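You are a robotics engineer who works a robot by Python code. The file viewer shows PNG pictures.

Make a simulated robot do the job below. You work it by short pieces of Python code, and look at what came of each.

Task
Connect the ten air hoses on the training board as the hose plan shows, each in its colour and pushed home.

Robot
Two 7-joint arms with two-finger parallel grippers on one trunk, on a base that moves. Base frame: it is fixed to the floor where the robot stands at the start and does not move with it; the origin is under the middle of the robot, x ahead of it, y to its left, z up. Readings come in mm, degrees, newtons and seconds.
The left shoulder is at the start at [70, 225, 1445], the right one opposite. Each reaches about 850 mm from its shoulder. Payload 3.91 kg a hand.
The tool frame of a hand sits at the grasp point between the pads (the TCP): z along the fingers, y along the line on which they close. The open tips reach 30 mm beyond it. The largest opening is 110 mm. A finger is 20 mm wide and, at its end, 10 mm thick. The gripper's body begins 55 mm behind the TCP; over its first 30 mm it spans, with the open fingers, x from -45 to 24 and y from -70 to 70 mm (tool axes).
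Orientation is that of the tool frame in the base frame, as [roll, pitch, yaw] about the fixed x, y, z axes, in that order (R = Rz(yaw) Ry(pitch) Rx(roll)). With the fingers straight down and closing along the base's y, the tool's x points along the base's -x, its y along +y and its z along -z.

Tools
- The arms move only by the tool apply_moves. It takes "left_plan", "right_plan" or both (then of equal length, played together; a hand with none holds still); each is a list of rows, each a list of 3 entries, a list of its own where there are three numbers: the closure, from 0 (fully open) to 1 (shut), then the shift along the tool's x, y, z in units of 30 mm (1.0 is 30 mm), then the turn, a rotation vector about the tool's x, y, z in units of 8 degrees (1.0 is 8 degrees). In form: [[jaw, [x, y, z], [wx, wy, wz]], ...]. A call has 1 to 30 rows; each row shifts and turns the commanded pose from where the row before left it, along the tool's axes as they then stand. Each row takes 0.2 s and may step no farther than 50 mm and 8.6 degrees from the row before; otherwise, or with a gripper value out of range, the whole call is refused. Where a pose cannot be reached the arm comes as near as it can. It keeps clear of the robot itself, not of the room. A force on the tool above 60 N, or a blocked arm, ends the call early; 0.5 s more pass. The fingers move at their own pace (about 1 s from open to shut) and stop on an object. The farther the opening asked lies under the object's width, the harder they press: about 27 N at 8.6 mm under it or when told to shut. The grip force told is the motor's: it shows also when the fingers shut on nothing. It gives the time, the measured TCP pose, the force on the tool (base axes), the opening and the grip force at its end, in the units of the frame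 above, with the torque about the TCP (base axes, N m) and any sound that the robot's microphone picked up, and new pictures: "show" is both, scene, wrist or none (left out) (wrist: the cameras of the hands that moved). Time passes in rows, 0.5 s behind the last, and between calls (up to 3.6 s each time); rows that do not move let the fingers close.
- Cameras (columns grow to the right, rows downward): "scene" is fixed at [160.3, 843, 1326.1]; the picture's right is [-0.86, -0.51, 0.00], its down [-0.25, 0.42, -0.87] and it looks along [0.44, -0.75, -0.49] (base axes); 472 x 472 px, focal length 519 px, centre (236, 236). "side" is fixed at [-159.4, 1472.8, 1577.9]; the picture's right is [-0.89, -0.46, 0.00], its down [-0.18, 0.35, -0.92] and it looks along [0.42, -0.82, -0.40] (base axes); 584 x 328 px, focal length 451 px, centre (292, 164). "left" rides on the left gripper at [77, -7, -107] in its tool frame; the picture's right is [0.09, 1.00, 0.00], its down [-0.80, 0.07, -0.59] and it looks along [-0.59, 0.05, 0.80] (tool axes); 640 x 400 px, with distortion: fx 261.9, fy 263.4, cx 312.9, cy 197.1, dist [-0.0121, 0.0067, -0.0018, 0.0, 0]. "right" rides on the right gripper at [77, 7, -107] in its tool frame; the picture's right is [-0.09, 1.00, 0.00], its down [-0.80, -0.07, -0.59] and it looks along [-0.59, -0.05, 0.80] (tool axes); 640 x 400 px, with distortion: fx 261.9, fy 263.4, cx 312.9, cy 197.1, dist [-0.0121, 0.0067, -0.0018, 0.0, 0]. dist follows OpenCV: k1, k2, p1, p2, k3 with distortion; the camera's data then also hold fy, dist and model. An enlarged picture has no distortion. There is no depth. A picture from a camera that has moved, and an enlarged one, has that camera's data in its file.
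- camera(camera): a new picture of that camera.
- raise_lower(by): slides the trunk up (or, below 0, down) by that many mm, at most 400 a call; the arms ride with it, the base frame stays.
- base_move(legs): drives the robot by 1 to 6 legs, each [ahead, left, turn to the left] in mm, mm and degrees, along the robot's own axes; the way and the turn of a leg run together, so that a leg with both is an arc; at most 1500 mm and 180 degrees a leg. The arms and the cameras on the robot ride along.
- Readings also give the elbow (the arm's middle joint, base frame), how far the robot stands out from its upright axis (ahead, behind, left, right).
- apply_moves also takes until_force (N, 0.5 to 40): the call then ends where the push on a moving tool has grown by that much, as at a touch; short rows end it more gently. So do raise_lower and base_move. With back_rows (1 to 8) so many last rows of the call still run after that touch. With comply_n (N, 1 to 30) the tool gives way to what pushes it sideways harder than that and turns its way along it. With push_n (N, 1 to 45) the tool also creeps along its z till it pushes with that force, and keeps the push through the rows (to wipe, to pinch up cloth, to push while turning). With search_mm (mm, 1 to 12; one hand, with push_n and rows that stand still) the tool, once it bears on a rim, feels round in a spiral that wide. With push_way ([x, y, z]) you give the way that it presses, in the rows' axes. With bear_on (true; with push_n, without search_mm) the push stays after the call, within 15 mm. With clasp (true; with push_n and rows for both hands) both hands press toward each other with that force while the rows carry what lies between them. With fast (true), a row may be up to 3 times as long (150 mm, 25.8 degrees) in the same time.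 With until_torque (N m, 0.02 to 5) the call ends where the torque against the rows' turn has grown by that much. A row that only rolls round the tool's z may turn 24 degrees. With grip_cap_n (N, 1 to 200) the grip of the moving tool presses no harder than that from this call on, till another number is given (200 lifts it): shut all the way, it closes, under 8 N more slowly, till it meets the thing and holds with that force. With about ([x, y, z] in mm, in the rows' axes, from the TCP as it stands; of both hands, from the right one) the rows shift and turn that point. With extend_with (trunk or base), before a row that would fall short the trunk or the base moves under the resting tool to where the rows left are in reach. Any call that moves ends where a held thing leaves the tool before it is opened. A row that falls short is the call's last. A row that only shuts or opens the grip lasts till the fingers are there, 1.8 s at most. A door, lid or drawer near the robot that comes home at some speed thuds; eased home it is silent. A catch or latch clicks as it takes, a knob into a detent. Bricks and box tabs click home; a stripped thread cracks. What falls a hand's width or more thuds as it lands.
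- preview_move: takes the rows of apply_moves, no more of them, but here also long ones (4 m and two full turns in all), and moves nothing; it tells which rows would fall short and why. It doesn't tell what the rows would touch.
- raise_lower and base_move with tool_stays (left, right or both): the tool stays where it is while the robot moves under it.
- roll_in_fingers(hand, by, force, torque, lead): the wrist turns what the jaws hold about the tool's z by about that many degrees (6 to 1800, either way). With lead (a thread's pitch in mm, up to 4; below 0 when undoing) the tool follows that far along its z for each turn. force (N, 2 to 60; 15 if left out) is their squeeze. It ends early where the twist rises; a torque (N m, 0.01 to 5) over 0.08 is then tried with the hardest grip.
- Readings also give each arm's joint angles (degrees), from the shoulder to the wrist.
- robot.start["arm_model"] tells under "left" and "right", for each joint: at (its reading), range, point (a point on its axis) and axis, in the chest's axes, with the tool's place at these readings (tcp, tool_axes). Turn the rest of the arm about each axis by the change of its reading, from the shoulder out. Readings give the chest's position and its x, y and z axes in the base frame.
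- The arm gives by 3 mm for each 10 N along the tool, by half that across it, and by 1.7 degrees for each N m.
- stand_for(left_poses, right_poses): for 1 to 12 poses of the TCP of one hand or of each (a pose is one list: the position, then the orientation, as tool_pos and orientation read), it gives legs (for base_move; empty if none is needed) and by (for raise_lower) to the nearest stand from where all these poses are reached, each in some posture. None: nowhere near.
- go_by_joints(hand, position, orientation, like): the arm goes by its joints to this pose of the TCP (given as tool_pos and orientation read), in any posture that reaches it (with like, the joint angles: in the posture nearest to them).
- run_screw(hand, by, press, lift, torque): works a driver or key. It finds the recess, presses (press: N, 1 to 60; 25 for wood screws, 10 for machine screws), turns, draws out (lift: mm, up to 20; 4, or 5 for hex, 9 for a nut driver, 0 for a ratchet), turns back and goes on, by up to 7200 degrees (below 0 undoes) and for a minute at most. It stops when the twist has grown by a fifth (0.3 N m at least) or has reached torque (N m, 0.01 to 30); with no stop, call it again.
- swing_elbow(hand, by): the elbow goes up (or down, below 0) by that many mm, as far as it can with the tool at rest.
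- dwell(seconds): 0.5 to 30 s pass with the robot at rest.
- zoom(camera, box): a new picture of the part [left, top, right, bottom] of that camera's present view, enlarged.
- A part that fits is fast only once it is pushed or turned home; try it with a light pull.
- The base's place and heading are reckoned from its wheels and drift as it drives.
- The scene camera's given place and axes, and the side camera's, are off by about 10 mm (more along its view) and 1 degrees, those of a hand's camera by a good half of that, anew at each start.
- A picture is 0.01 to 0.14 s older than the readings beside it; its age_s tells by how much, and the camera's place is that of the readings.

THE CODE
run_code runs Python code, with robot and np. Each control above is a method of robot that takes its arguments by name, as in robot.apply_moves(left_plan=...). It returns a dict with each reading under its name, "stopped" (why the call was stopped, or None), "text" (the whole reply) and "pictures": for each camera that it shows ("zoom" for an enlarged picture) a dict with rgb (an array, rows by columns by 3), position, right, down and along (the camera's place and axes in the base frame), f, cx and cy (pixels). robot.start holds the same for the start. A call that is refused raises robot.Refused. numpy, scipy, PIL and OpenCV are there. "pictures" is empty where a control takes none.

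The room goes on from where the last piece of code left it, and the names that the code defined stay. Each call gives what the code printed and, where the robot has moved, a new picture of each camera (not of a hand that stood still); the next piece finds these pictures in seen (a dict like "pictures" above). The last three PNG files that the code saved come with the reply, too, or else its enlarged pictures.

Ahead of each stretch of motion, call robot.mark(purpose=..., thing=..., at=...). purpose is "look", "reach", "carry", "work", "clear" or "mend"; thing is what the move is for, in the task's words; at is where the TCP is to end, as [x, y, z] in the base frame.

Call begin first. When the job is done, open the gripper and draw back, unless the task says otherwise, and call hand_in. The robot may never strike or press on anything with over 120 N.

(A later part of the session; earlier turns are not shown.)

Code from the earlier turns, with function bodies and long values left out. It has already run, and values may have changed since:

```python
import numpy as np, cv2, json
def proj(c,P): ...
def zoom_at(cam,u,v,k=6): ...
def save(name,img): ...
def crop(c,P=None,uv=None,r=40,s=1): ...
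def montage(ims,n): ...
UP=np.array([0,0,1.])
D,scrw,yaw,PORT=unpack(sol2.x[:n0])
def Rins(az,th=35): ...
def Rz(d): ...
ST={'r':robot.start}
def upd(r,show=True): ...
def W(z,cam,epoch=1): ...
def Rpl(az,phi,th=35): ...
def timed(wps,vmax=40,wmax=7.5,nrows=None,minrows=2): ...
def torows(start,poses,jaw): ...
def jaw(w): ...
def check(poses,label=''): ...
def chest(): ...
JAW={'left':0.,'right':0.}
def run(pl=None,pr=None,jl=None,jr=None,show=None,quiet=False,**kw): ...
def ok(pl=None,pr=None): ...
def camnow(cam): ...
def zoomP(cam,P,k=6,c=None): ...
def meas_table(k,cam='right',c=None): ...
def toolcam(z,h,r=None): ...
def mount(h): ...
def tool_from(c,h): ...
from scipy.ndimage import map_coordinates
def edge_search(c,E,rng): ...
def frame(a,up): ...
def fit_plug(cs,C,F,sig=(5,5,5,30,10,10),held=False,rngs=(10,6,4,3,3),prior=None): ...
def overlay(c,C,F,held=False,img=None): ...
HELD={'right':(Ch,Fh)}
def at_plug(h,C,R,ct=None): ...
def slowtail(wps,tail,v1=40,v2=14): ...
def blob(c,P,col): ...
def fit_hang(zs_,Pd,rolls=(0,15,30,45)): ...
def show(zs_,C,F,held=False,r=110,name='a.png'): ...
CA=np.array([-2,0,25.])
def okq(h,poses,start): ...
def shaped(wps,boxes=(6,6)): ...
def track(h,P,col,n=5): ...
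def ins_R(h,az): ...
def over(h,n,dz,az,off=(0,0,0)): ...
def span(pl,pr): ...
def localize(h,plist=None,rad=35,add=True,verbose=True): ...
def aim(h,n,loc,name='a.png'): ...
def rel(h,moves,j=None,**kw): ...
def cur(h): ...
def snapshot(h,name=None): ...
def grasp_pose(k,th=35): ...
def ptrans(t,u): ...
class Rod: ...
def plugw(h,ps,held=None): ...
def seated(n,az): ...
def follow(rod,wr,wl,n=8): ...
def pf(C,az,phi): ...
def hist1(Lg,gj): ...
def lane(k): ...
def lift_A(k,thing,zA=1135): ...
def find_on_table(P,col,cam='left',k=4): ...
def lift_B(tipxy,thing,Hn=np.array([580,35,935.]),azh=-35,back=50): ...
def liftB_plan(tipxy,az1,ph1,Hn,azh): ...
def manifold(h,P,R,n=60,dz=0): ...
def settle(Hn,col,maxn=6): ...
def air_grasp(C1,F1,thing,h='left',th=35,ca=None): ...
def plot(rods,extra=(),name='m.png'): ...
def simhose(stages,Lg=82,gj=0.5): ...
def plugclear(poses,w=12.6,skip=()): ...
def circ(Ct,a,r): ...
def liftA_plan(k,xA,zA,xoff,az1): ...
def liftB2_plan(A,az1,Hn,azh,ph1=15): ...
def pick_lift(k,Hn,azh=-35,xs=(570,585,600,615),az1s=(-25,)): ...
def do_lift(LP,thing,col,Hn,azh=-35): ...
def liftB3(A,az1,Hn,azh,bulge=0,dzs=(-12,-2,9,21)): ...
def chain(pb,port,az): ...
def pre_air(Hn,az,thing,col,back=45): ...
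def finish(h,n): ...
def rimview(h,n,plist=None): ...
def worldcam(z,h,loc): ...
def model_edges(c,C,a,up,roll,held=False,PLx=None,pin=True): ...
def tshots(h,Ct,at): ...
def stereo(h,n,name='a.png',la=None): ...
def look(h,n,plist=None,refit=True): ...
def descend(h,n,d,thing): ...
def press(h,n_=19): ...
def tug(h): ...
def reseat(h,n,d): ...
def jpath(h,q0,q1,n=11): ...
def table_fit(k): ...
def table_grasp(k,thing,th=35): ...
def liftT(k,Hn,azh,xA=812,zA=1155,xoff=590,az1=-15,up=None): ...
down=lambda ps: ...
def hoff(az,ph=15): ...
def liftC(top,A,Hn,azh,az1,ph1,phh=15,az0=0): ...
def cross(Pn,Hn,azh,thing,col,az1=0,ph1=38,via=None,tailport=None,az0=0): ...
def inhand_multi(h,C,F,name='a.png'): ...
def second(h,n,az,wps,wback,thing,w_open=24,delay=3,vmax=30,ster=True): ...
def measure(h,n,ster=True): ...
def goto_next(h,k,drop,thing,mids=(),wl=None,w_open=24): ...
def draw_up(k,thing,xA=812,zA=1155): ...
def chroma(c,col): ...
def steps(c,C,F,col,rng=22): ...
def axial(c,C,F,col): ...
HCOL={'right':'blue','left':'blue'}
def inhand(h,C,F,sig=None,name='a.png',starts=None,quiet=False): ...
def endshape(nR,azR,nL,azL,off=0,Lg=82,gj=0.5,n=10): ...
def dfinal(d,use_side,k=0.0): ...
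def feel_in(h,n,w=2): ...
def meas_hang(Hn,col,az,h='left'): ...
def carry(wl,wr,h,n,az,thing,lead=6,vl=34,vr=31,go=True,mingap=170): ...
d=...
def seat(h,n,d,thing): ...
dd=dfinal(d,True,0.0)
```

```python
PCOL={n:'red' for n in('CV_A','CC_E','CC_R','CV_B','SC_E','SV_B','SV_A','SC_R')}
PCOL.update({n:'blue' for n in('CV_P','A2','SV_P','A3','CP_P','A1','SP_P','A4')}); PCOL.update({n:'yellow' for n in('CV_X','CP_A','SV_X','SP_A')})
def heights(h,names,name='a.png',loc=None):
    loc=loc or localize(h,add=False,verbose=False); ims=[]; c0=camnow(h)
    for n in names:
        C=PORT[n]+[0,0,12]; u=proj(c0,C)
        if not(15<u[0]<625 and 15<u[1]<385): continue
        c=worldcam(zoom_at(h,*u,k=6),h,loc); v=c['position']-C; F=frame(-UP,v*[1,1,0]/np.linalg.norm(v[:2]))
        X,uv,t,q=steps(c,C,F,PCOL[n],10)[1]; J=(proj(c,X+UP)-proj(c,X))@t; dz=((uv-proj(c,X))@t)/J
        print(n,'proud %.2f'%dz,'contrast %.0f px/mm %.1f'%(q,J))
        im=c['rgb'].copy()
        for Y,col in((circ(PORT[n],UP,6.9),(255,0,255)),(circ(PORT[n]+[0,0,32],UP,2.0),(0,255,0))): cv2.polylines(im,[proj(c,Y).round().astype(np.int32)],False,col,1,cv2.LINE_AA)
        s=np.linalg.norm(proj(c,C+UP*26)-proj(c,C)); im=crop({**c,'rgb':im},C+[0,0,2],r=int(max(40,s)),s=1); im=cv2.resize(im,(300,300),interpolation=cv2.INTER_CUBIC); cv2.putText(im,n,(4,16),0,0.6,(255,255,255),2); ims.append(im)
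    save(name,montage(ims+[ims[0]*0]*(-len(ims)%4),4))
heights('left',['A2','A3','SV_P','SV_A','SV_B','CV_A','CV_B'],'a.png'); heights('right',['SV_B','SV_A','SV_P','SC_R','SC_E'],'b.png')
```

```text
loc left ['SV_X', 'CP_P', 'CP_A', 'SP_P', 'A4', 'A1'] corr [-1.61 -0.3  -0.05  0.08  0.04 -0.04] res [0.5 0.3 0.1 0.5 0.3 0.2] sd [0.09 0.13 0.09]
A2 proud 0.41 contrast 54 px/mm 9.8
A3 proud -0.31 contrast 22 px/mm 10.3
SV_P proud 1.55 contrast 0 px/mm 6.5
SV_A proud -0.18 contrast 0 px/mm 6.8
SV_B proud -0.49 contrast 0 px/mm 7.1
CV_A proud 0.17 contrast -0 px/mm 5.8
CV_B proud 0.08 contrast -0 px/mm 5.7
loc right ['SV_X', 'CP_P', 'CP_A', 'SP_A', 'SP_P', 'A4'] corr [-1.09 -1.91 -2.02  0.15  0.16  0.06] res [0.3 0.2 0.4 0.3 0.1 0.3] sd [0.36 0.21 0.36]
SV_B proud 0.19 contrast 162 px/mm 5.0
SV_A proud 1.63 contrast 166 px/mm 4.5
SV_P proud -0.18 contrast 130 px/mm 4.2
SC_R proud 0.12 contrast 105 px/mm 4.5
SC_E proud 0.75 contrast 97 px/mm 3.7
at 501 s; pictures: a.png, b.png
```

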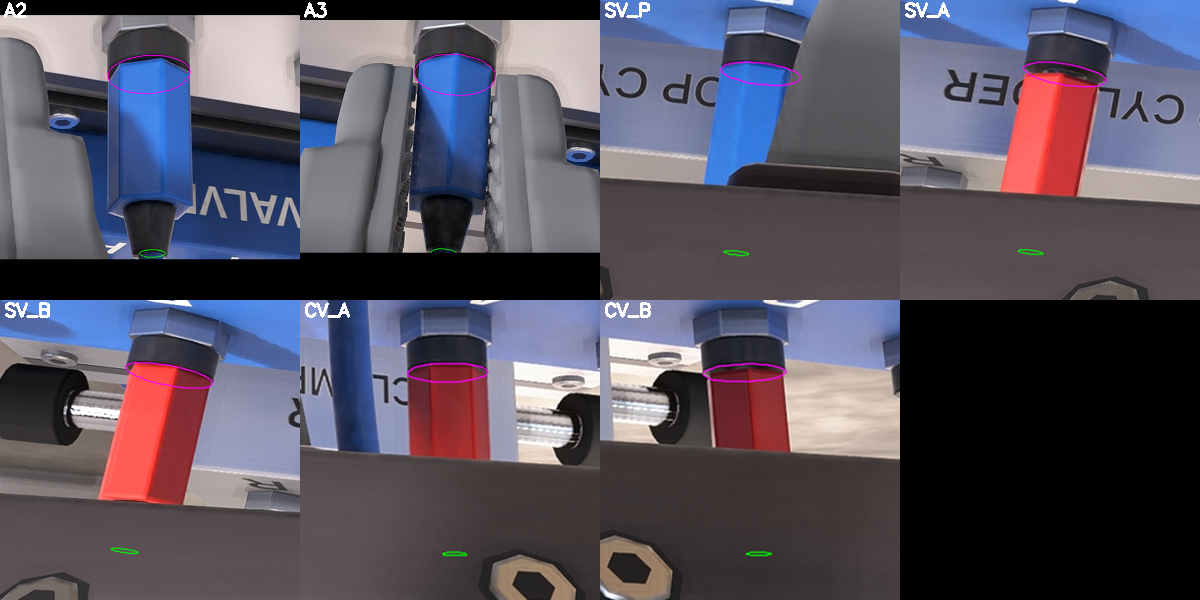

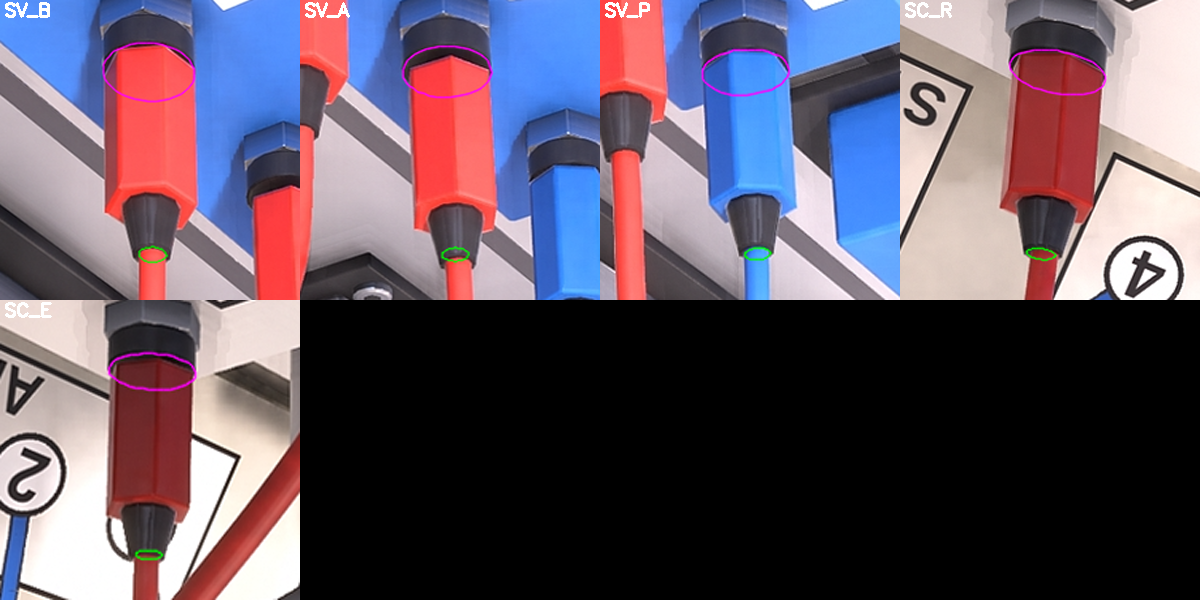

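```python
def proud(cam,names,name='a.png',loc=None,hc=5.5,S=300):
    ims=[]; c0=camnow(cam); out={}
    for n in names:
        C=PORT[n]+[0,0,12]; u=proj(c0,C)
        if not(10<u[0]<c0['rgb'].shape[1]-10 and 10<u[1]<c0['rgb'].shape[0]-10): continue
        z=zoom_at(cam,*u,k=6); c=worldcam(z,cam,loc) if loc else W(z,cam)
        v=c['position']-C; uu=v*[1,1,0]/np.linalg.norm(v[:2]); s=np.cross(UP,uu); ch=chroma(c,PCOL[n]); lum=c['rgb'].astype(float).mean(2)
        def prof(img,r,zs,ys,y0=0):
            X=PORT[n]+zs[None,:,None]*UP+(ys+y0)[:,None,None]*s+np.sqrt(r*r-ys*ys)[:,None,None]*uu; p=proj(c,X.reshape(-1,3)); return map_coordinates(img,[p[:,1],p[:,0]],order=1,mode='nearest').reshape(len(ys),-1).mean(0)
        yy=np.arange(-12,12.01,0.1); pr_=np.array([prof(ch,0.01,np.arange(6,14.),np.zeros(1),y).mean() for y in yy]); m=pr_>0.35*np.median(pr_[np.abs(yy)<4]); y0=float(np.clip(yy[m].mean() if m.any() else 0,-3,3))
        def edge(zs,f,sg):
            g=sg*(f[12:]-f[:-12]); j=np.argmax(g[12:-12])+12+6; lo,hi=f[j-16:j-9].mean(),f[j+9:j+16].mean(); seg=np.clip((f[j-9:j+10]-lo)/(hi-lo),0,1); return zs[j+9]-np.trapezoid(seg,dx=0.1),abs(hi-lo)
        zs=np.arange(26,39,0.1); zt,q1=edge(zs,prof(ch,2.0,zs,np.array([-.8,-.3,.3,.8]),y0),1)
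        zs=np.arange(-11,0.5,0.1); zb,q2=edge(zs,prof(lum,6.9,zs,np.linspace(-3,3,7),y0),-1)
        zs=np.arange(-5,7,0.1); zm,q3=edge(zs,prof(ch,6.5,zs,np.linspace(-4.5,4.5,11),y0),1)
        out[n]=(zt-zb,zm-zb); print('%-5s boot-collar %.2f body-collar %.2f  (zt %.2f zm %.2f zb %.2f y0 %.1f q %d %d %d)'%(n,zt-zb,zm-zb,zt,zm,zb,y0,q1,q3,q2))
        r_=np.linalg.norm(proj(c,C+UP*27)-proj(c,C)); im=cv2.resize(crop(c,C+[0,0,1],r=int(max(30,r_)),s=1),(S,S),interpolation=cv2.INTER_CUBIC); cv2.putText(im,n,(4,16),0,0.6,(255,255,255),2); ims.append(im)
    save(name,montage(ims+[ims[0]*0]*(-len(ims)%4),4)); return out
names=['CC_R','CC_E','SC_E','SC_R','CV_B','CV_A','CV_P','SV_P','SV_A','SV_B','A2','A3']
o1=proud('scene',names,'a.png'); o2=proud('side',names,'b.png')
```

```text
CC_R  boot-collar 37.56 body-collar 5.56  (zt 32.37 zm 0.37 zb -5.19 y0 -0.0 q 119 98 48)
CC_E  boot-collar 37.57 body-collar 5.29  (zt 32.36 zm 0.08 zb -5.21 y0 -0.1 q 3 115 62)
SC_E  boot-collar 37.90 body-collar 5.87  (zt 32.71 zm 0.68 zb -5.19 y0 0.6 q 94 78 52)
SC_R  boot-collar 35.65 body-collar 4.09  (zt 31.48 zm -0.07 zb -4.17 y0 -0.3 q 115 88 111)
CV_B  boot-collar 37.69 body-collar 6.02  (zt 32.48 zm 0.81 zb -5.20 y0 -0.5 q 119 90 49)
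CV_A  boot-collar 37.02 body-collar 5.29  (zt 31.84 zm 0.11 zb -5.18 y0 -0.2 q 129 88 44)
CV_P  boot-collar 37.16 body-collar 5.28  (zt 31.97 zm 0.09 zb -5.19 y0 -0.2 q 103 74 41)
SV_P  boot-collar 37.09 body-collar 4.83  (zt 32.19 zm -0.07 zb -4.90 y0 2.6 q 17 55 51)
SV_A  boot-collar 39.00 body-collar 7.46  (zt 33.98 zm 2.44 zb -5.02 y0 2.4 q 99 89 51)
SV_B  boot-collar 36.94 body-collar 5.17  (zt 31.68 zm -0.09 zb -5.26 y0 -0.3 q 128 88 58)
A2    boot-collar 37.75 body-collar 6.09  (zt 32.53 zm 0.88 zb -5.22 y0 0.1 q 82 86 65)
A3    boot-collar 37.41 body-collar 4.82  (zt 32.20 zm -0.39 zb -5.21 y0 -0.0 q 39 2 33)
CC_R  boot-collar 37.44 body-collar 5.50  (zt 32.30 zm 0.37 zb -5.14 y0 0.0 q 96 76 46)
CC_E  boot-collar 36.98 body-collar 5.33  (zt 31.82 zm 0.17 zb -5.16 y0 0.1 q 101 81 49)
SC_E  boot-collar 37.26 body-collar 4.63  (zt 32.59 zm -0.03 zb -4.66 y0 -0.0 q 90 6 21)
SC_R  boot-collar 36.38 body-collar 10.14  (zt 31.36 zm 5.12 zb -5.02 y0 -0.2 q 82 160 60)
CV_B  boot-collar 37.34 body-collar 5.62  (zt 32.30 zm 0.58 zb -5.05 y0 -0.6 q 88 66 49)
CV_A  boot-collar 36.80 body-collar 5.11  (zt 31.78 zm 0.09 zb -5.02 y0 -0.7 q 101 65 43)
CV_P  boot-collar 37.01 body-collar 5.22  (zt 31.94 zm 0.15 zb -5.07 y0 0.1 q 82 58 44)
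SV_P  boot-collar 40.77 body-collar 5.11  (zt 35.89 zm 0.23 zb -4.89 y0 2.5 q 57 64 49)
SV_A  boot-collar 38.75 body-collar 6.83  (zt 33.73 zm 1.81 zb -5.02 y0 0.9 q 104 56 49)
SV_B  boot-collar 36.70 body-collar 10.01  (zt 31.56 zm 4.88 zb -5.13 y0 -0.5 q 106 106 49)
A2    boot-collar 39.44 body-collar 5.30  (zt 34.74 zm 0.60 zb -4.70 y0 -2.6 q 15 45 57)
A3    boot-collar 40.18 body-collar 4.94  (zt 35.15 zm -0.09 zb -5.03 y0 -0.0 q 23 18 50)
at 501 s; pictures: a.png, b.png
```

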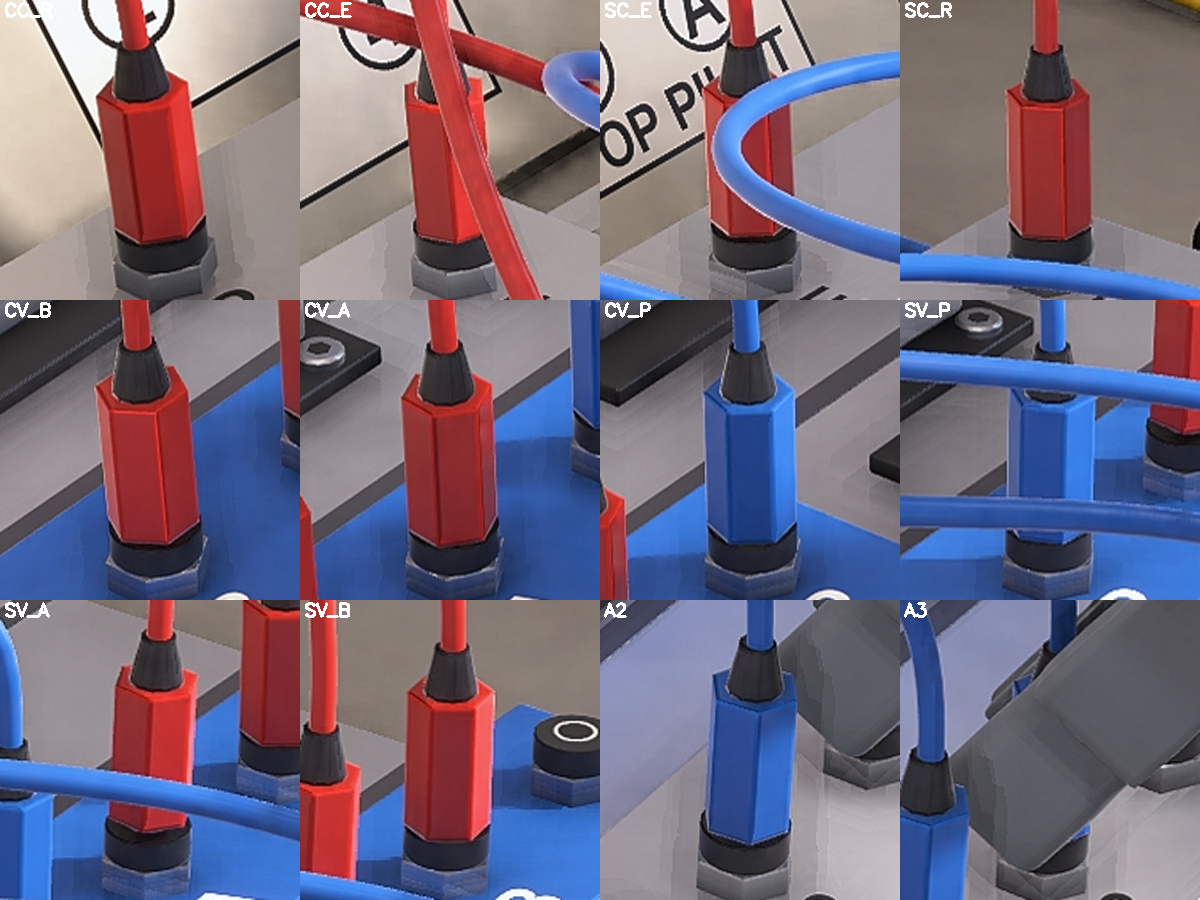

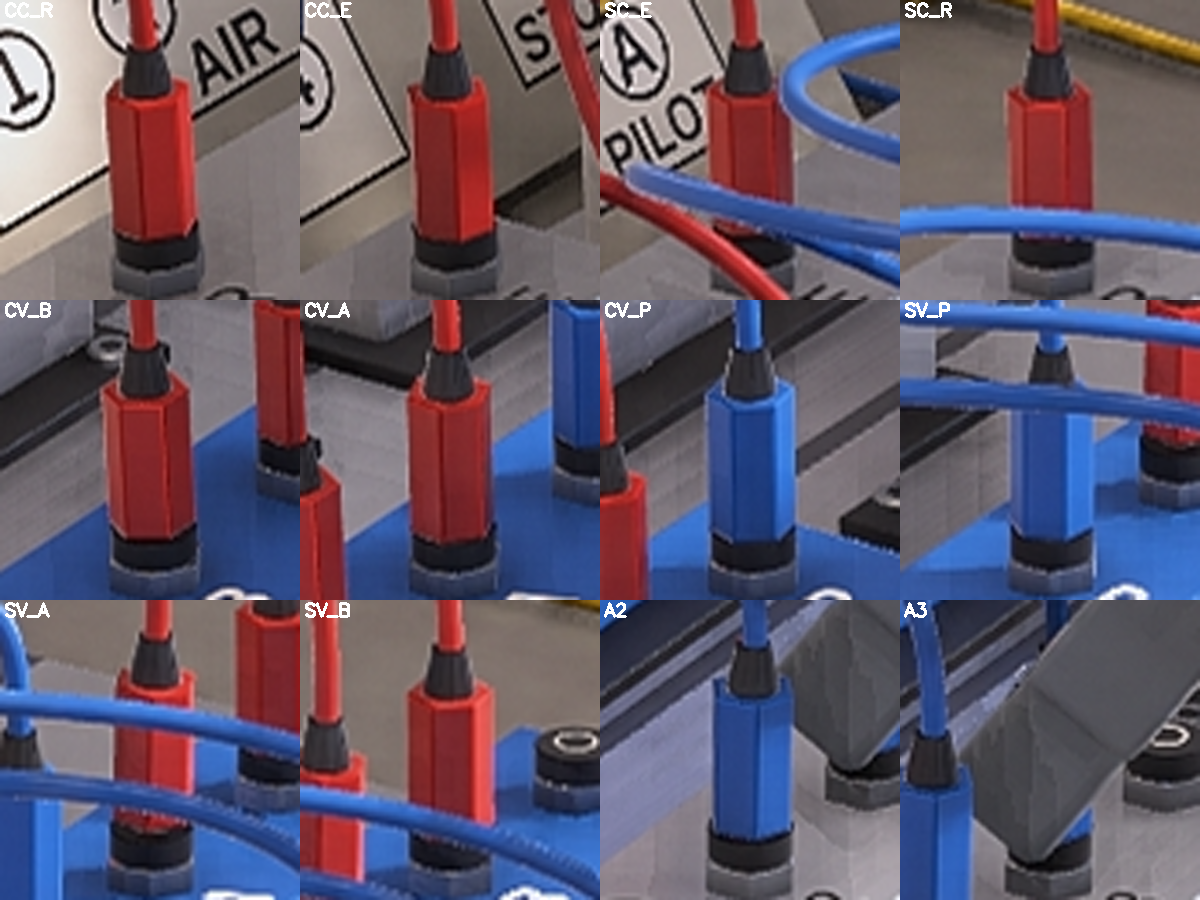

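```python
a=snapshot('left'); r=robot.dwell(seconds=3); ST['r']=r; print(r['left_force'],r.get('left_mean force'),r['left_ft_torque']); b=snapshot('left')
save('a.png',montage([a,b],2)); heights('left',['A3','A2'],'b.png')
```

```text
[0.0, -0.7, -5.5] [1.29, -1.87, -5.5] [-0.05, 0.06, 0.01]
loc left ['SV_X', 'CP_P', 'CP_A', 'SP_P', 'A4', 'A1'] corr [-1.61 -0.21 -0.03  0.09  0.05 -0.03] res [0.4 0.2 0.1 0.5 0.2 0.1] sd [0.09 0.13 0.09]
A3 proud -0.32 contrast 24 px/mm 10.3
A2 proud 0.42 contrast 59 px/mm 9.8
at 504 s; pictures: scene, side, a.png, b.png
```

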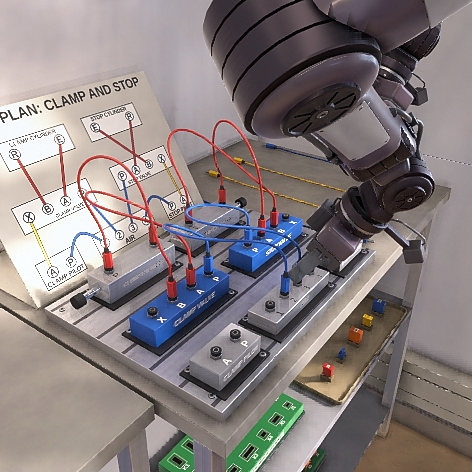

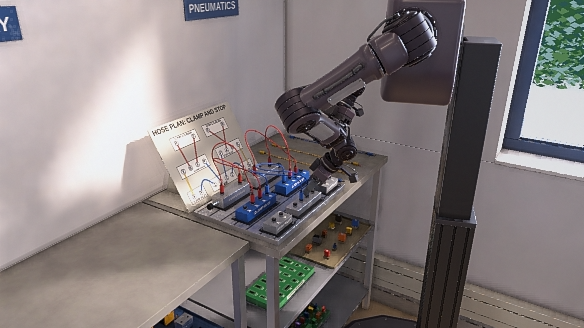

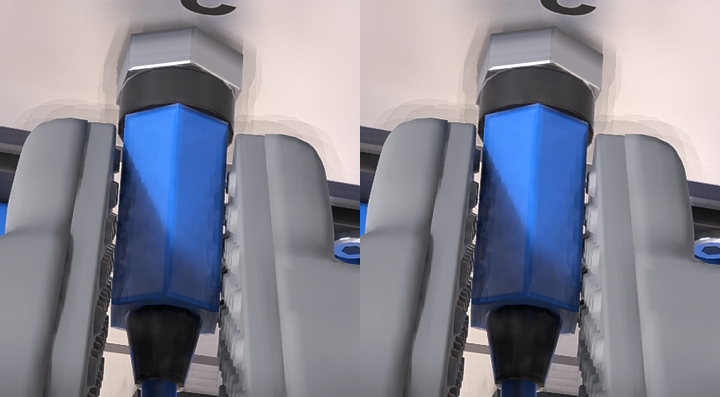

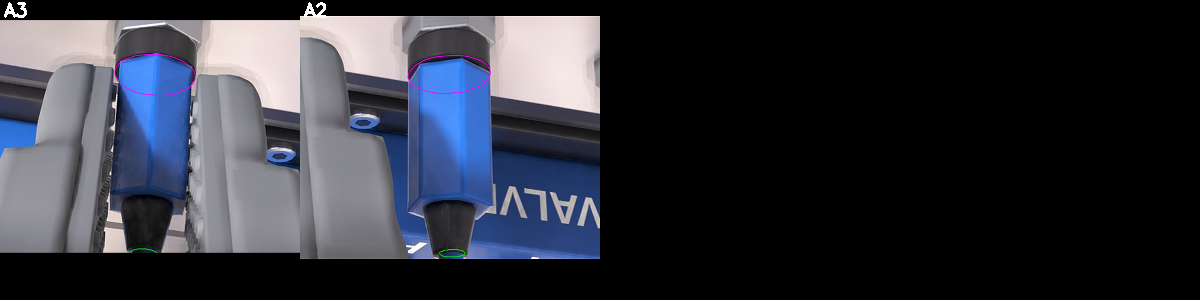

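```python
def seated_fit(n,cams,az,dz=0,name='a.png'):
    cs=[]
    for h in cams:
        if h in JAW: loc=localize(h,add=False,verbose=False); c=worldcam(zoom_at(h,*proj(camnow(h),PORT[n]+[0,0,12]),k=6),h,loc)
        else: c=zoomP(h,PORT[n]+[0,0,12])
        c['seat']=True; cs.append(c)
    best=None
    for a0 in(az-20,az,az+20):
        C,F=seated(n,a0); C,F,info=fit_plug(cs,C+[0,0,dz],F,sig=(2,1,1,20,3,3),rngs=(6,4,3,3))
        if best is None or info['inl']*info['n']>best[2]['inl']*best[2]['n']: best=(C,F,info)
    C,F,info=best; print(n,C-PORT[n],'axis',F[:,0],'edge az %.1f'%(np.degrees(np.arctan2(F[1,2],F[0,2]))%360),info)
    save(name,montage([cv2.resize(crop({**c,'rgb':overlay(c,C,F)},C,r=int(np.linalg.norm(proj(c,C+UP*27)-proj(c,C))),s=1),(400,400),interpolation=cv2.INTER_CUBIC) for c in cs],len(cs))); return C,F
Cs,Fs=seated_fit('SV_A',['left','right'],165,2); print(CA)
```

```text
loc left ['SV_X', 'CP_P', 'CP_A', 'SP_P', 'A4', 'A1'] corr [-1.61 -0.21 -0.03  0.09  0.05 -0.03] res [0.4 0.2 0.1 0.5 0.2 0.1] sd [0.09 0.13 0.09]
loc right ['SV_X', 'CP_P', 'CP_A', 'SP_A', 'SP_P', 'A4'] corr [-1.14 -1.91 -1.98  0.14  0.16  0.07] res [0.3 0.2 0.4 0.3 0.2 0.3] sd [0.36 0.21 0.36]
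SV_A [-0.47 -0.05 13.94] axis [-0. -0. -1.] edge az 171.9 {'n': 109, 'inl': 0.76, 'med': 0.47, 'sd': array([0.09, 0.09, 0.09, 0.91, 0.45, 0.49])}
[-2.  0. 25.]
at 504 s; pictures: a.png
```

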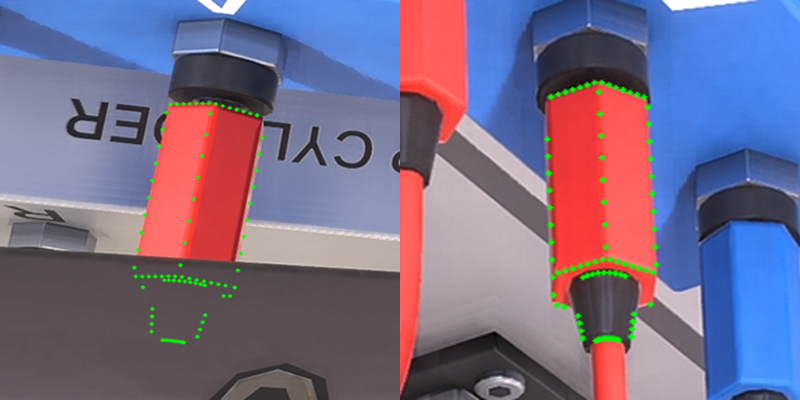

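```python
def pregrip(h,n,C,az,wps,thing,w=22,back=32,up=14,ca=None,pr=None):
    ca=np.array([-4.,0,25.]) if ca is None else ca; S=cur(h); R=Rins(az); goal=C-R@ca; pre=goal+Rz(az)@[back,0,up]
    p=[S]+timed([S,(S[0]-S[1][:,2]*45,S[1])]+wps+[(pre,R)],vmax=24); check(p,h); print(plugclear(p[2:],w),plugclear([(pre,R),((pre+goal)/2,R),(goal,R)],w,skip=(n,)))
    if not ok(**{'pl' if h=='left' else 'pr':p+[(goal,R),(goal-[0,0,10],R)]}): return
    robot.mark(purpose='mend',thing=thing,at=list(goal)); run(**({'pl':p,'jl':jaw(w)} if h=='left' else {'pr':p,'jr':jaw(w)}),show='both'); return goal,R
G=pregrip('left','SV_A',Cs,172,[(np.array([385,195,995.]),Rins(178))],'red air hose plug in stop valve A, not fully home')
```

```text
left 12 rows; clearance {'table': (55, 0), 'board': (39, 0), 'blocks': (13, 0), 'plan': (248, 11), 'wallR': (516, 10), 'wallB': (431, 11)}
(np.float64(6.2), 'A3', 0) (np.float64(11.9), 'SV_B', 2)
t 507.8 stopped: None
  left [463.2, 169.1, 948.5] [179.6, 35.1, 171.8] F [0.3, -0.3, -0.6] w 21.6 gf 0.0 q [58.5, 5.7, -111.6, 88.3, -32.5, -58.9, 128.6] elb [324.1, 489.8, 1277.8]
  right [420.5, 41.9, 1050.5] [-179.4, 35.5, -117.6] F [0.1, 0.4, 0.1] w 25.6 gf 0.0 q [87.9, 91.0, -136.1, 132.2, -15.9, -14.0, 56.2] elb [239.6, -304.7, 1428.4]
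  chest [60.0, 190.5, 1442.0] base [57.5, 193.4, 11.9] {"left joints allow a turn about the tool's z of": [100.0, -180.0]}
at 508 s; pictures: scene, left, side
```

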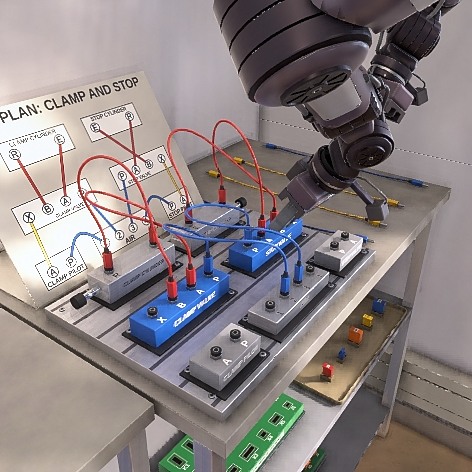

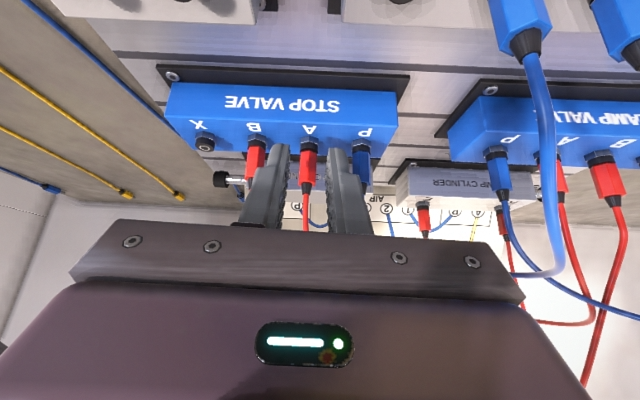

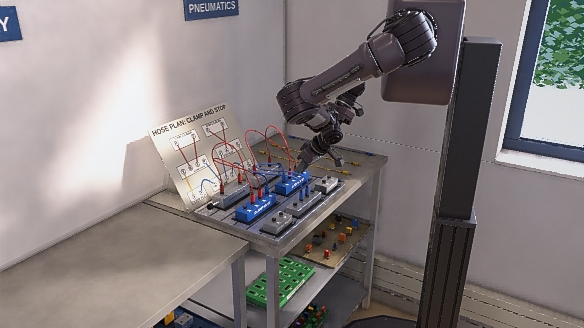

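```python
def regrip(h,n,C,F,thing,w=22,ca=None):
    ca=np.array([-4.,0,25.]) if ca is None else ca
    loc=localize(h,add=False,verbose=False); c=worldcam(zoom_at(h,*proj(camnow(h),C),k=6),h,loc); c['seat']=True
    C2,F2,info=fit_plug([c],C,F,sig=(1.5,3,0.7,6,0.3,0.3),rngs=(10,6,4,3)); print('seen',C2-C,'edge az %.1f'%(np.degrees(np.arctan2(F2[1,2],F2[0,2]))%360),info); save('b.png',overlay(c,C2,F2))
    if info['inl']<0.5: return
    az=np.degrees(np.arctan2(F2[1,2],F2[0,2])); R=Rins(az); goal=C2-R@ca; st=(loc[0],loc[1])
    p=timed([st,(goal,R)],vmax=13); p=p+[p[-1]]; rows=torows(st,p,[jaw(w)]*(len(p)-1)+[1.0]); JAW[h]=1.0
    robot.mark(purpose='mend',thing=thing,at=list(goal)); upd(robot.apply_moves(**{h+'_plan':rows}),True)
    HCOL[h]=PCOL[n]; Fh=R.T@frame(-UP,F2[:,2]); HELD[h]=(ca,Fh); save('a.png',snapshot(h)); return True
regrip('left','SV_A',Cs,Fs,'red air hose plug in stop valve A, not fully home')
```

```text
loc left ['SV_X'] corr [-0.55 -0.66 -0.28 -0.    0.02 -0.03] res [0.1] sd [1.09 0.71 0.68]
seen [ 0.25 -0.8  -0.14] edge az 170.1 {'n': 63, 'inl': 0.81, 'med': 0.27, 'sd': array([0.22, 0.06, 0.46, 0.85, 0.28, 0.22])}
t 509.8 stopped: None
  left [496.1, 165.5, 933.9] [179.8, 34.8, 169.9] F [0.7, 0.3, -0.7] w 12.7 gf 27.3 q [59.4, 3.1, -113.0, 80.2, -28.6, -51.4, 123.9] elb [324.9, 477.6, 1284.9]
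  right [420.5, 42.0, 1050.6] [-179.4, 35.5, -117.6] F [0.5, -0.2, 0.1] w 25.6 gf 0.1 q [87.9, 91.1, -136.1, 132.3, -15.9, -14.0, 56.2] elb [239.6, -304.7, 1428.4]
  chest [60.0, 190.6, 1442.0] base [57.5, 193.4, 11.9] {"left joints allow a turn about the tool's z of": [90.0, -170.0]}
at 510 s; pictures: scene, left, side, b.png, a.png
```

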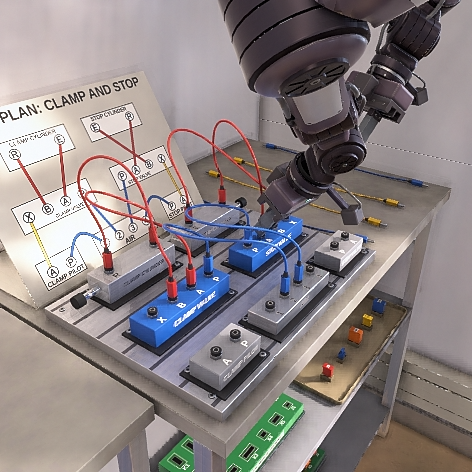

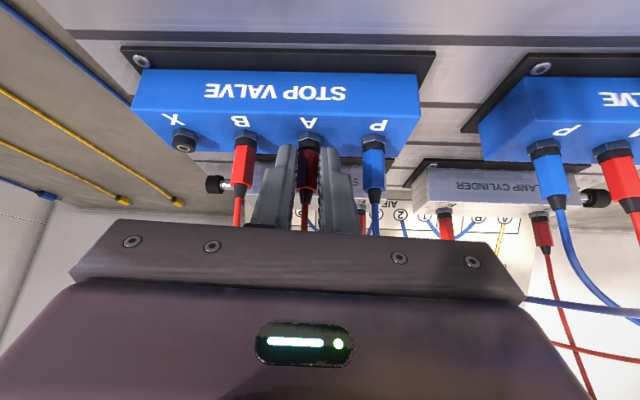

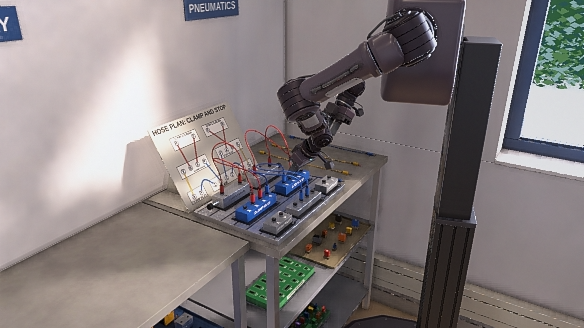

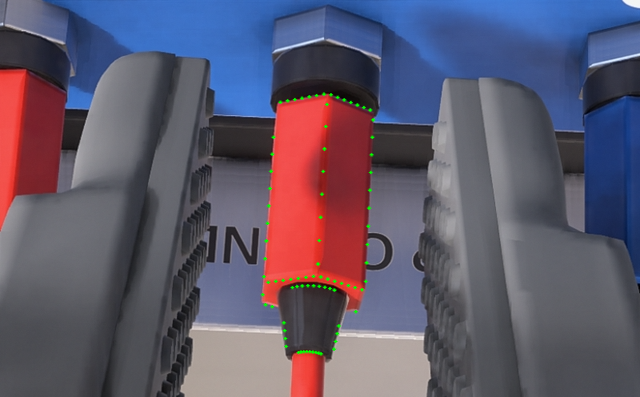

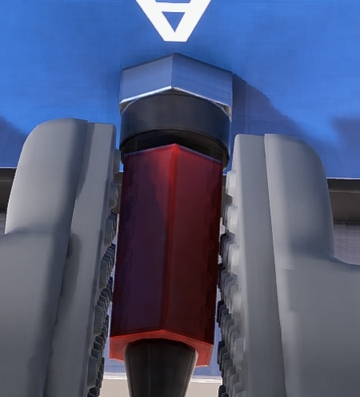

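```python
a=snapshot('left'); robot.mark(purpose='work',thing='red air hose plug in stop valve A',at=list(cur('left')[0]-[0,0,2]))
r=press('left',21); b=snapshot('left'); save('a.png',montage([a,b],2)); o=proud('right',['SV_A','SV_B','SV_P'],'b.png',loc=localize('right',add=False,verbose=False))
```

```text
t 511.0 stop: None | moved [ 0.09  0.64 -2.95] turn [-0.29 -0.66  0.26] F [-2.5, 3.7, 21.0] T [0.07, -0.19, 0.05] w 12.7 {'left_mean force': [-2.41, 2.7, 15.27], 'right_mean force': [0.11, -0.02, -0.11]}
loc right ['SV_X', 'CP_P', 'CP_A', 'SP_A', 'SP_P', 'A4'] corr [-0.66 -1.67 -0.45  0.16  0.12  0.08] res [0.2 0.3 0.3 0.2 0.2 0.2] sd [0.34 0.2  0.35]
SV_A  boot-collar 45.16 body-collar 8.60  (zt 35.11 zm -1.46 zb -10.06 y0 3.0 q 0 6 7)
SV_B  boot-collar 37.44 body-collar 5.35  (zt 32.23 zm 0.14 zb -5.21 y0 -0.2 q 160 184 48)
SV_P  boot-collar 33.59 body-collar 0.75  (zt 32.07 zm -0.77 zb -1.51 y0 -0.0 q 41 0 11)
at 511 s; pictures: scene, side, a.png, b.png
```

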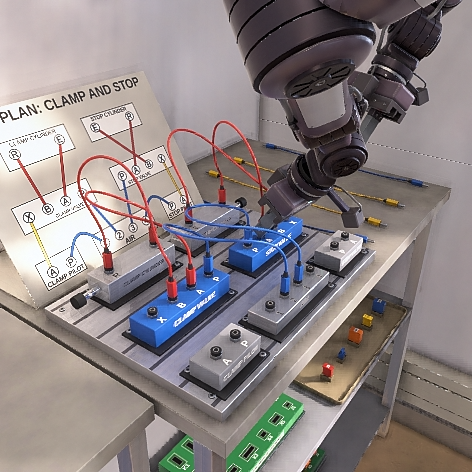

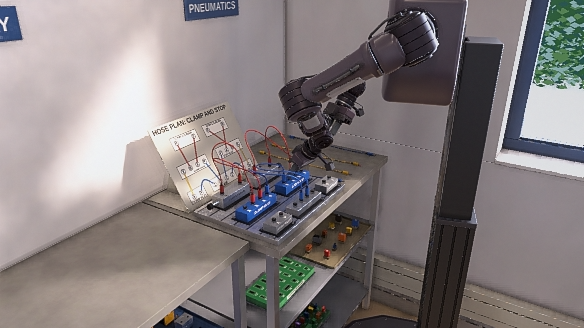

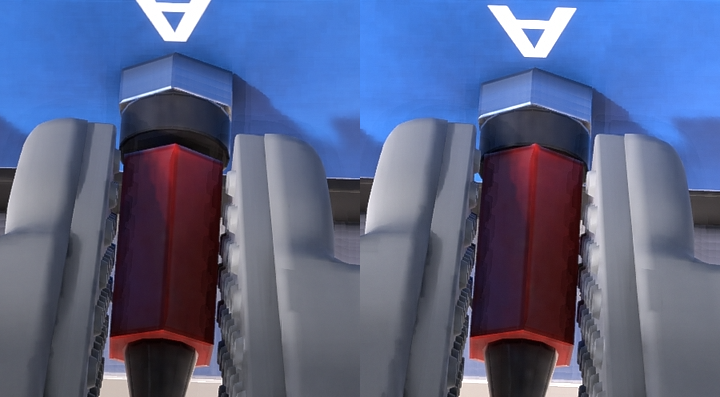

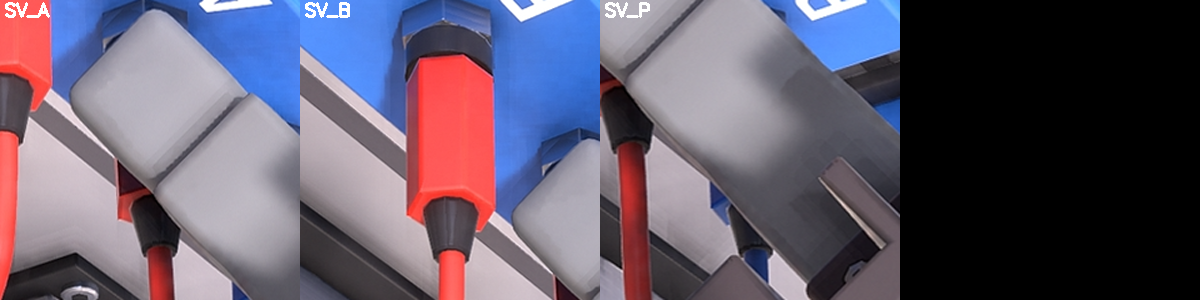

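```python
r=tug('left'); c_=snapshot('left'); save('a.png',montage([a,b,c_],3)); print(r['_tug'])
```

```text
t 511.9 stop: None | moved [ 0.7  -0.51  0.14] turn [-0.22  0.64 -0.06] F [1.8, -1.2, -0.5] T [-0.07, 0.05, -0.01] w 12.7 {}
t 512.5 stop: None | moved [-0.    1.01  0.82] turn [ 0.33  0.35 -0.12] F [-2.3, -0.4, -4.6] T [-0.01, 0.21, -0.06] w 12.7 {}
True
at 513 s; pictures: scene, side, a.png
```

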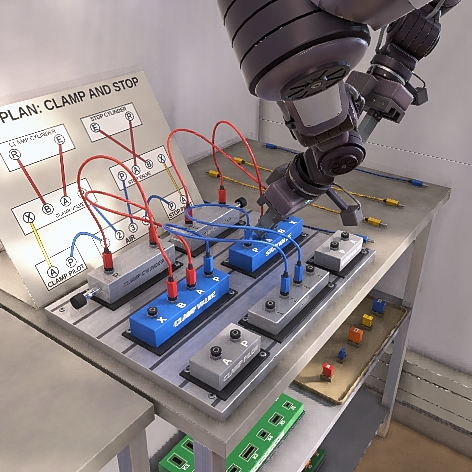

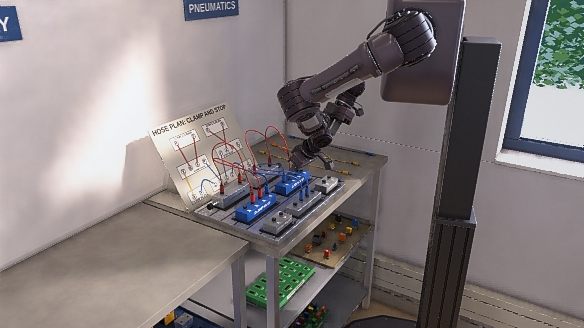

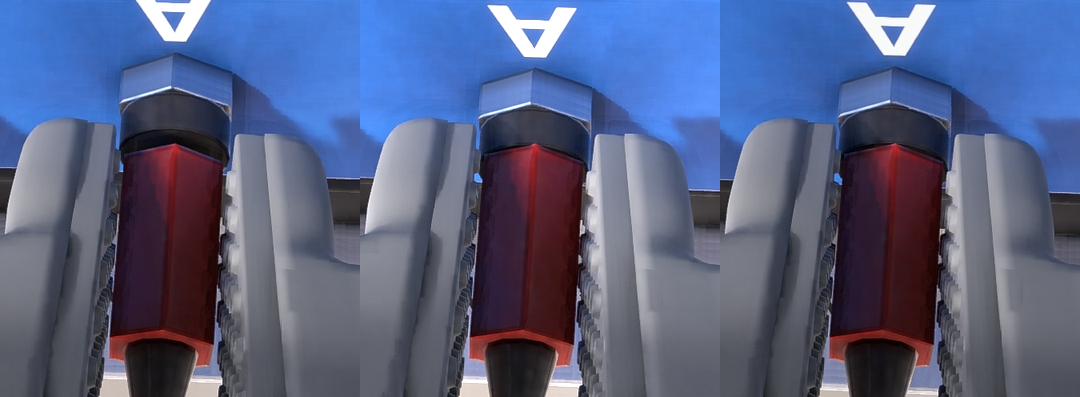

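```python
o1=proud('scene',['A2','A3','SV_A','SV_B'],'a.png',S=320); o2=proud('right',['A2','A3'],'b.png',loc=localize('right',add=False,verbose=False))
```

```text
A2    boot-collar 37.80 body-collar 5.66  (zt 32.85 zm 0.71 zb -4.95 y0 -1.7 q 44 63 64)
A3    boot-collar 37.10 body-collar 5.41  (zt 31.86 zm 0.17 zb -5.24 y0 0.2 q 84 84 63)
SV_A  boot-collar 36.44 body-collar 3.40  (zt 31.94 zm -1.10 zb -4.50 y0 0.0 q 63 2 8)
SV_B  boot-collar 32.95 body-collar 6.99  (zt 28.46 zm 2.50 zb -4.49 y0 3.0 q 5 17 20)
loc right ['SV_X', 'CP_P', 'CP_A', 'SP_A', 'SP_P', 'A4'] corr [-0.49 -1.77  0.33  0.18  0.12  0.07] res [0.3 0.3 0.2 0.3 0.  0.2] sd [0.34 0.21 0.36]
A2    boot-collar 40.69 body-collar 9.33  (zt 32.43 zm 1.07 zb -8.26 y0 -0.7 q 123 9 0)
A3    boot-collar 37.00 body-collar 5.34  (zt 31.68 zm 0.02 zb -5.31 y0 -0.3 q 126 128 96)
at 513 s; pictures: a.png, b.png
```

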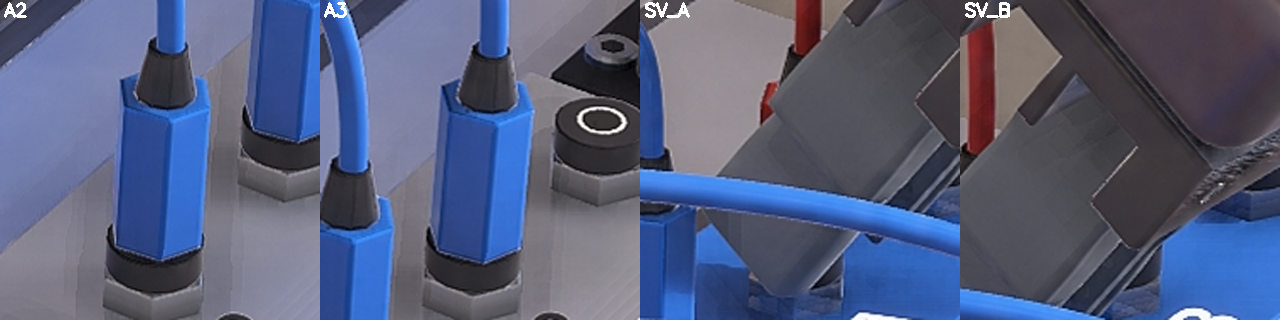

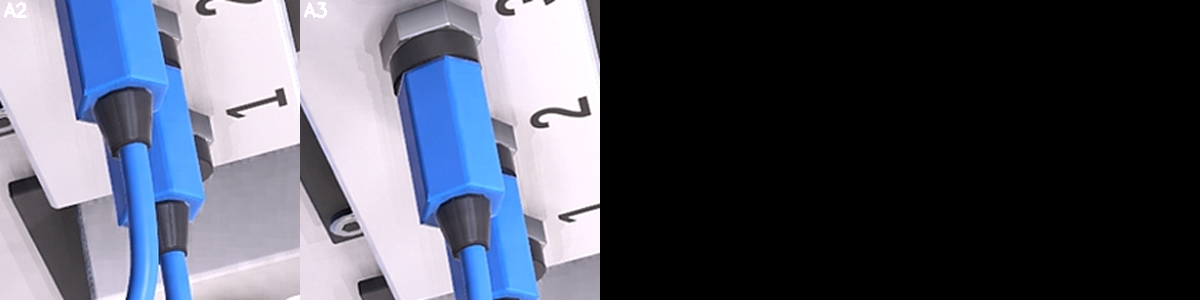

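```python
g=goto_next('left',3,80,'first yellow air hose',mids=[(np.array([560,-55,1050.]),Rpl(285,58)),(np.array([700,-100,1015.]),Rpl(335,18))],wl=[(np.array([435,185,1050.]),Rins(165)),(np.array([425,215,1170.]),Rins(152))],w_open=22)
print(g)
if g: Cf,Ff=table_fit((3,'f')); o1=proud('scene',['SV_A','SV_B','SV_P','A3'],'a.png')
```

```text
L 23 rows; clearance {'table': (62, 0), 'board': (46, 0), 'blocks': (13, 0), 'plan': (212, 0), 'wallR': (516, 0), 'wallB': (397, 0)}
R 23 rows; clearance {'table': (133, 22), 'board': (153, 22), 'blocks': (134, 0), 'plan': (127, 22), 'wallR': (249, 7), 'wallB': (114, 22)}
(np.float64(131.6), 'SV_B', 0) (np.float64(5.4), 'SV_A', 0) gap 181
t 518.6 stopped: None
  left [423.0, 215.5, 1172.3] [179.9, 35.5, 152.0] F [-0.7, 0.2, 0.6] w 39.6 gf 0.1 q [74.3, 21.8, -86.3, 127.2, -77.9, -44.7, 146.2] elb [331.0, 575.3, 1366.8]
  right [753.3, -117.1, 997.9] [179.9, -55.1, -5.0] F [0.0, -0.6, -0.6] w 25.6 gf 0.1 q [72.8, 56.9, -124.9, 76.1, 7.5, -30.8, -63.6] elb [381.1, -218.3, 1378.9]
  chest [61.6, 191.8, 1442.0] base [57.5, 193.4, 11.9] {"left joints allow a turn about the tool's z of": [350.0, -30.0], "right joints allow a turn about the tool's z of": [360.0, -120.0]}
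t 520.1 stopped: None
  left [421.9, 213.8, 1092.0] [179.8, 35.7, 151.9] F [-0.5, -0.7, 0.2] w 39.6 gf 0.1 q [74.8, 22.0, -87.1, 127.3, -77.0, -44.6, 146.0] elb [329.9, 573.5, 1293.6]
  right [751.6, -117.6, 919.7] [180.0, -55.1, -5.1] F [-0.9, 0.2, 0.2] w 25.6 gf 0.1 q [71.2, 57.1, -122.7, 75.8, 7.5, -30.6, -64.7] elb [378.2, -215.1, 1298.7]
  chest [61.2, 190.9, 1363.9] base [57.5, 193.4, 11.9] {}
True
(3, 'f') was [ 792.74 -118.33  845.3 ] -5.0 now [ 793.18 -118.74  845.3 ] -5.3 rms 0.98
edge fit [ 793.16 -118.76  845.19] [ 1.   -0.09 -0.  ] {'n': 98, 'inl': 0.8, 'med': 0.23, 'sd': array([0.32, 0.06, 0.76, 0.93, 0.36, 0.19])} [np.float64(845.2), np.float64(845.2), np.float64(845.2)]
SV_A  boot-collar 37.04 body-collar 5.49  (zt 32.06 zm 0.50 zb -4.98 y0 2.4 q 65 94 50)
SV_B  boot-collar 36.95 body-collar 5.16  (zt 31.69 zm -0.10 zb -5.26 y0 -0.3 q 127 87 59)
SV_P  boot-collar 37.06 body-collar 4.86  (zt 32.16 zm -0.05 zb -4.91 y0 2.5 q 22 56 44)
A3    boot-collar 37.10 body-collar 5.43  (zt 31.85 zm 0.18 zb -5.25 y0 0.2 q 84 82 62)
at 520 s; pictures: scene, right, left, side, b.png, a.png
```

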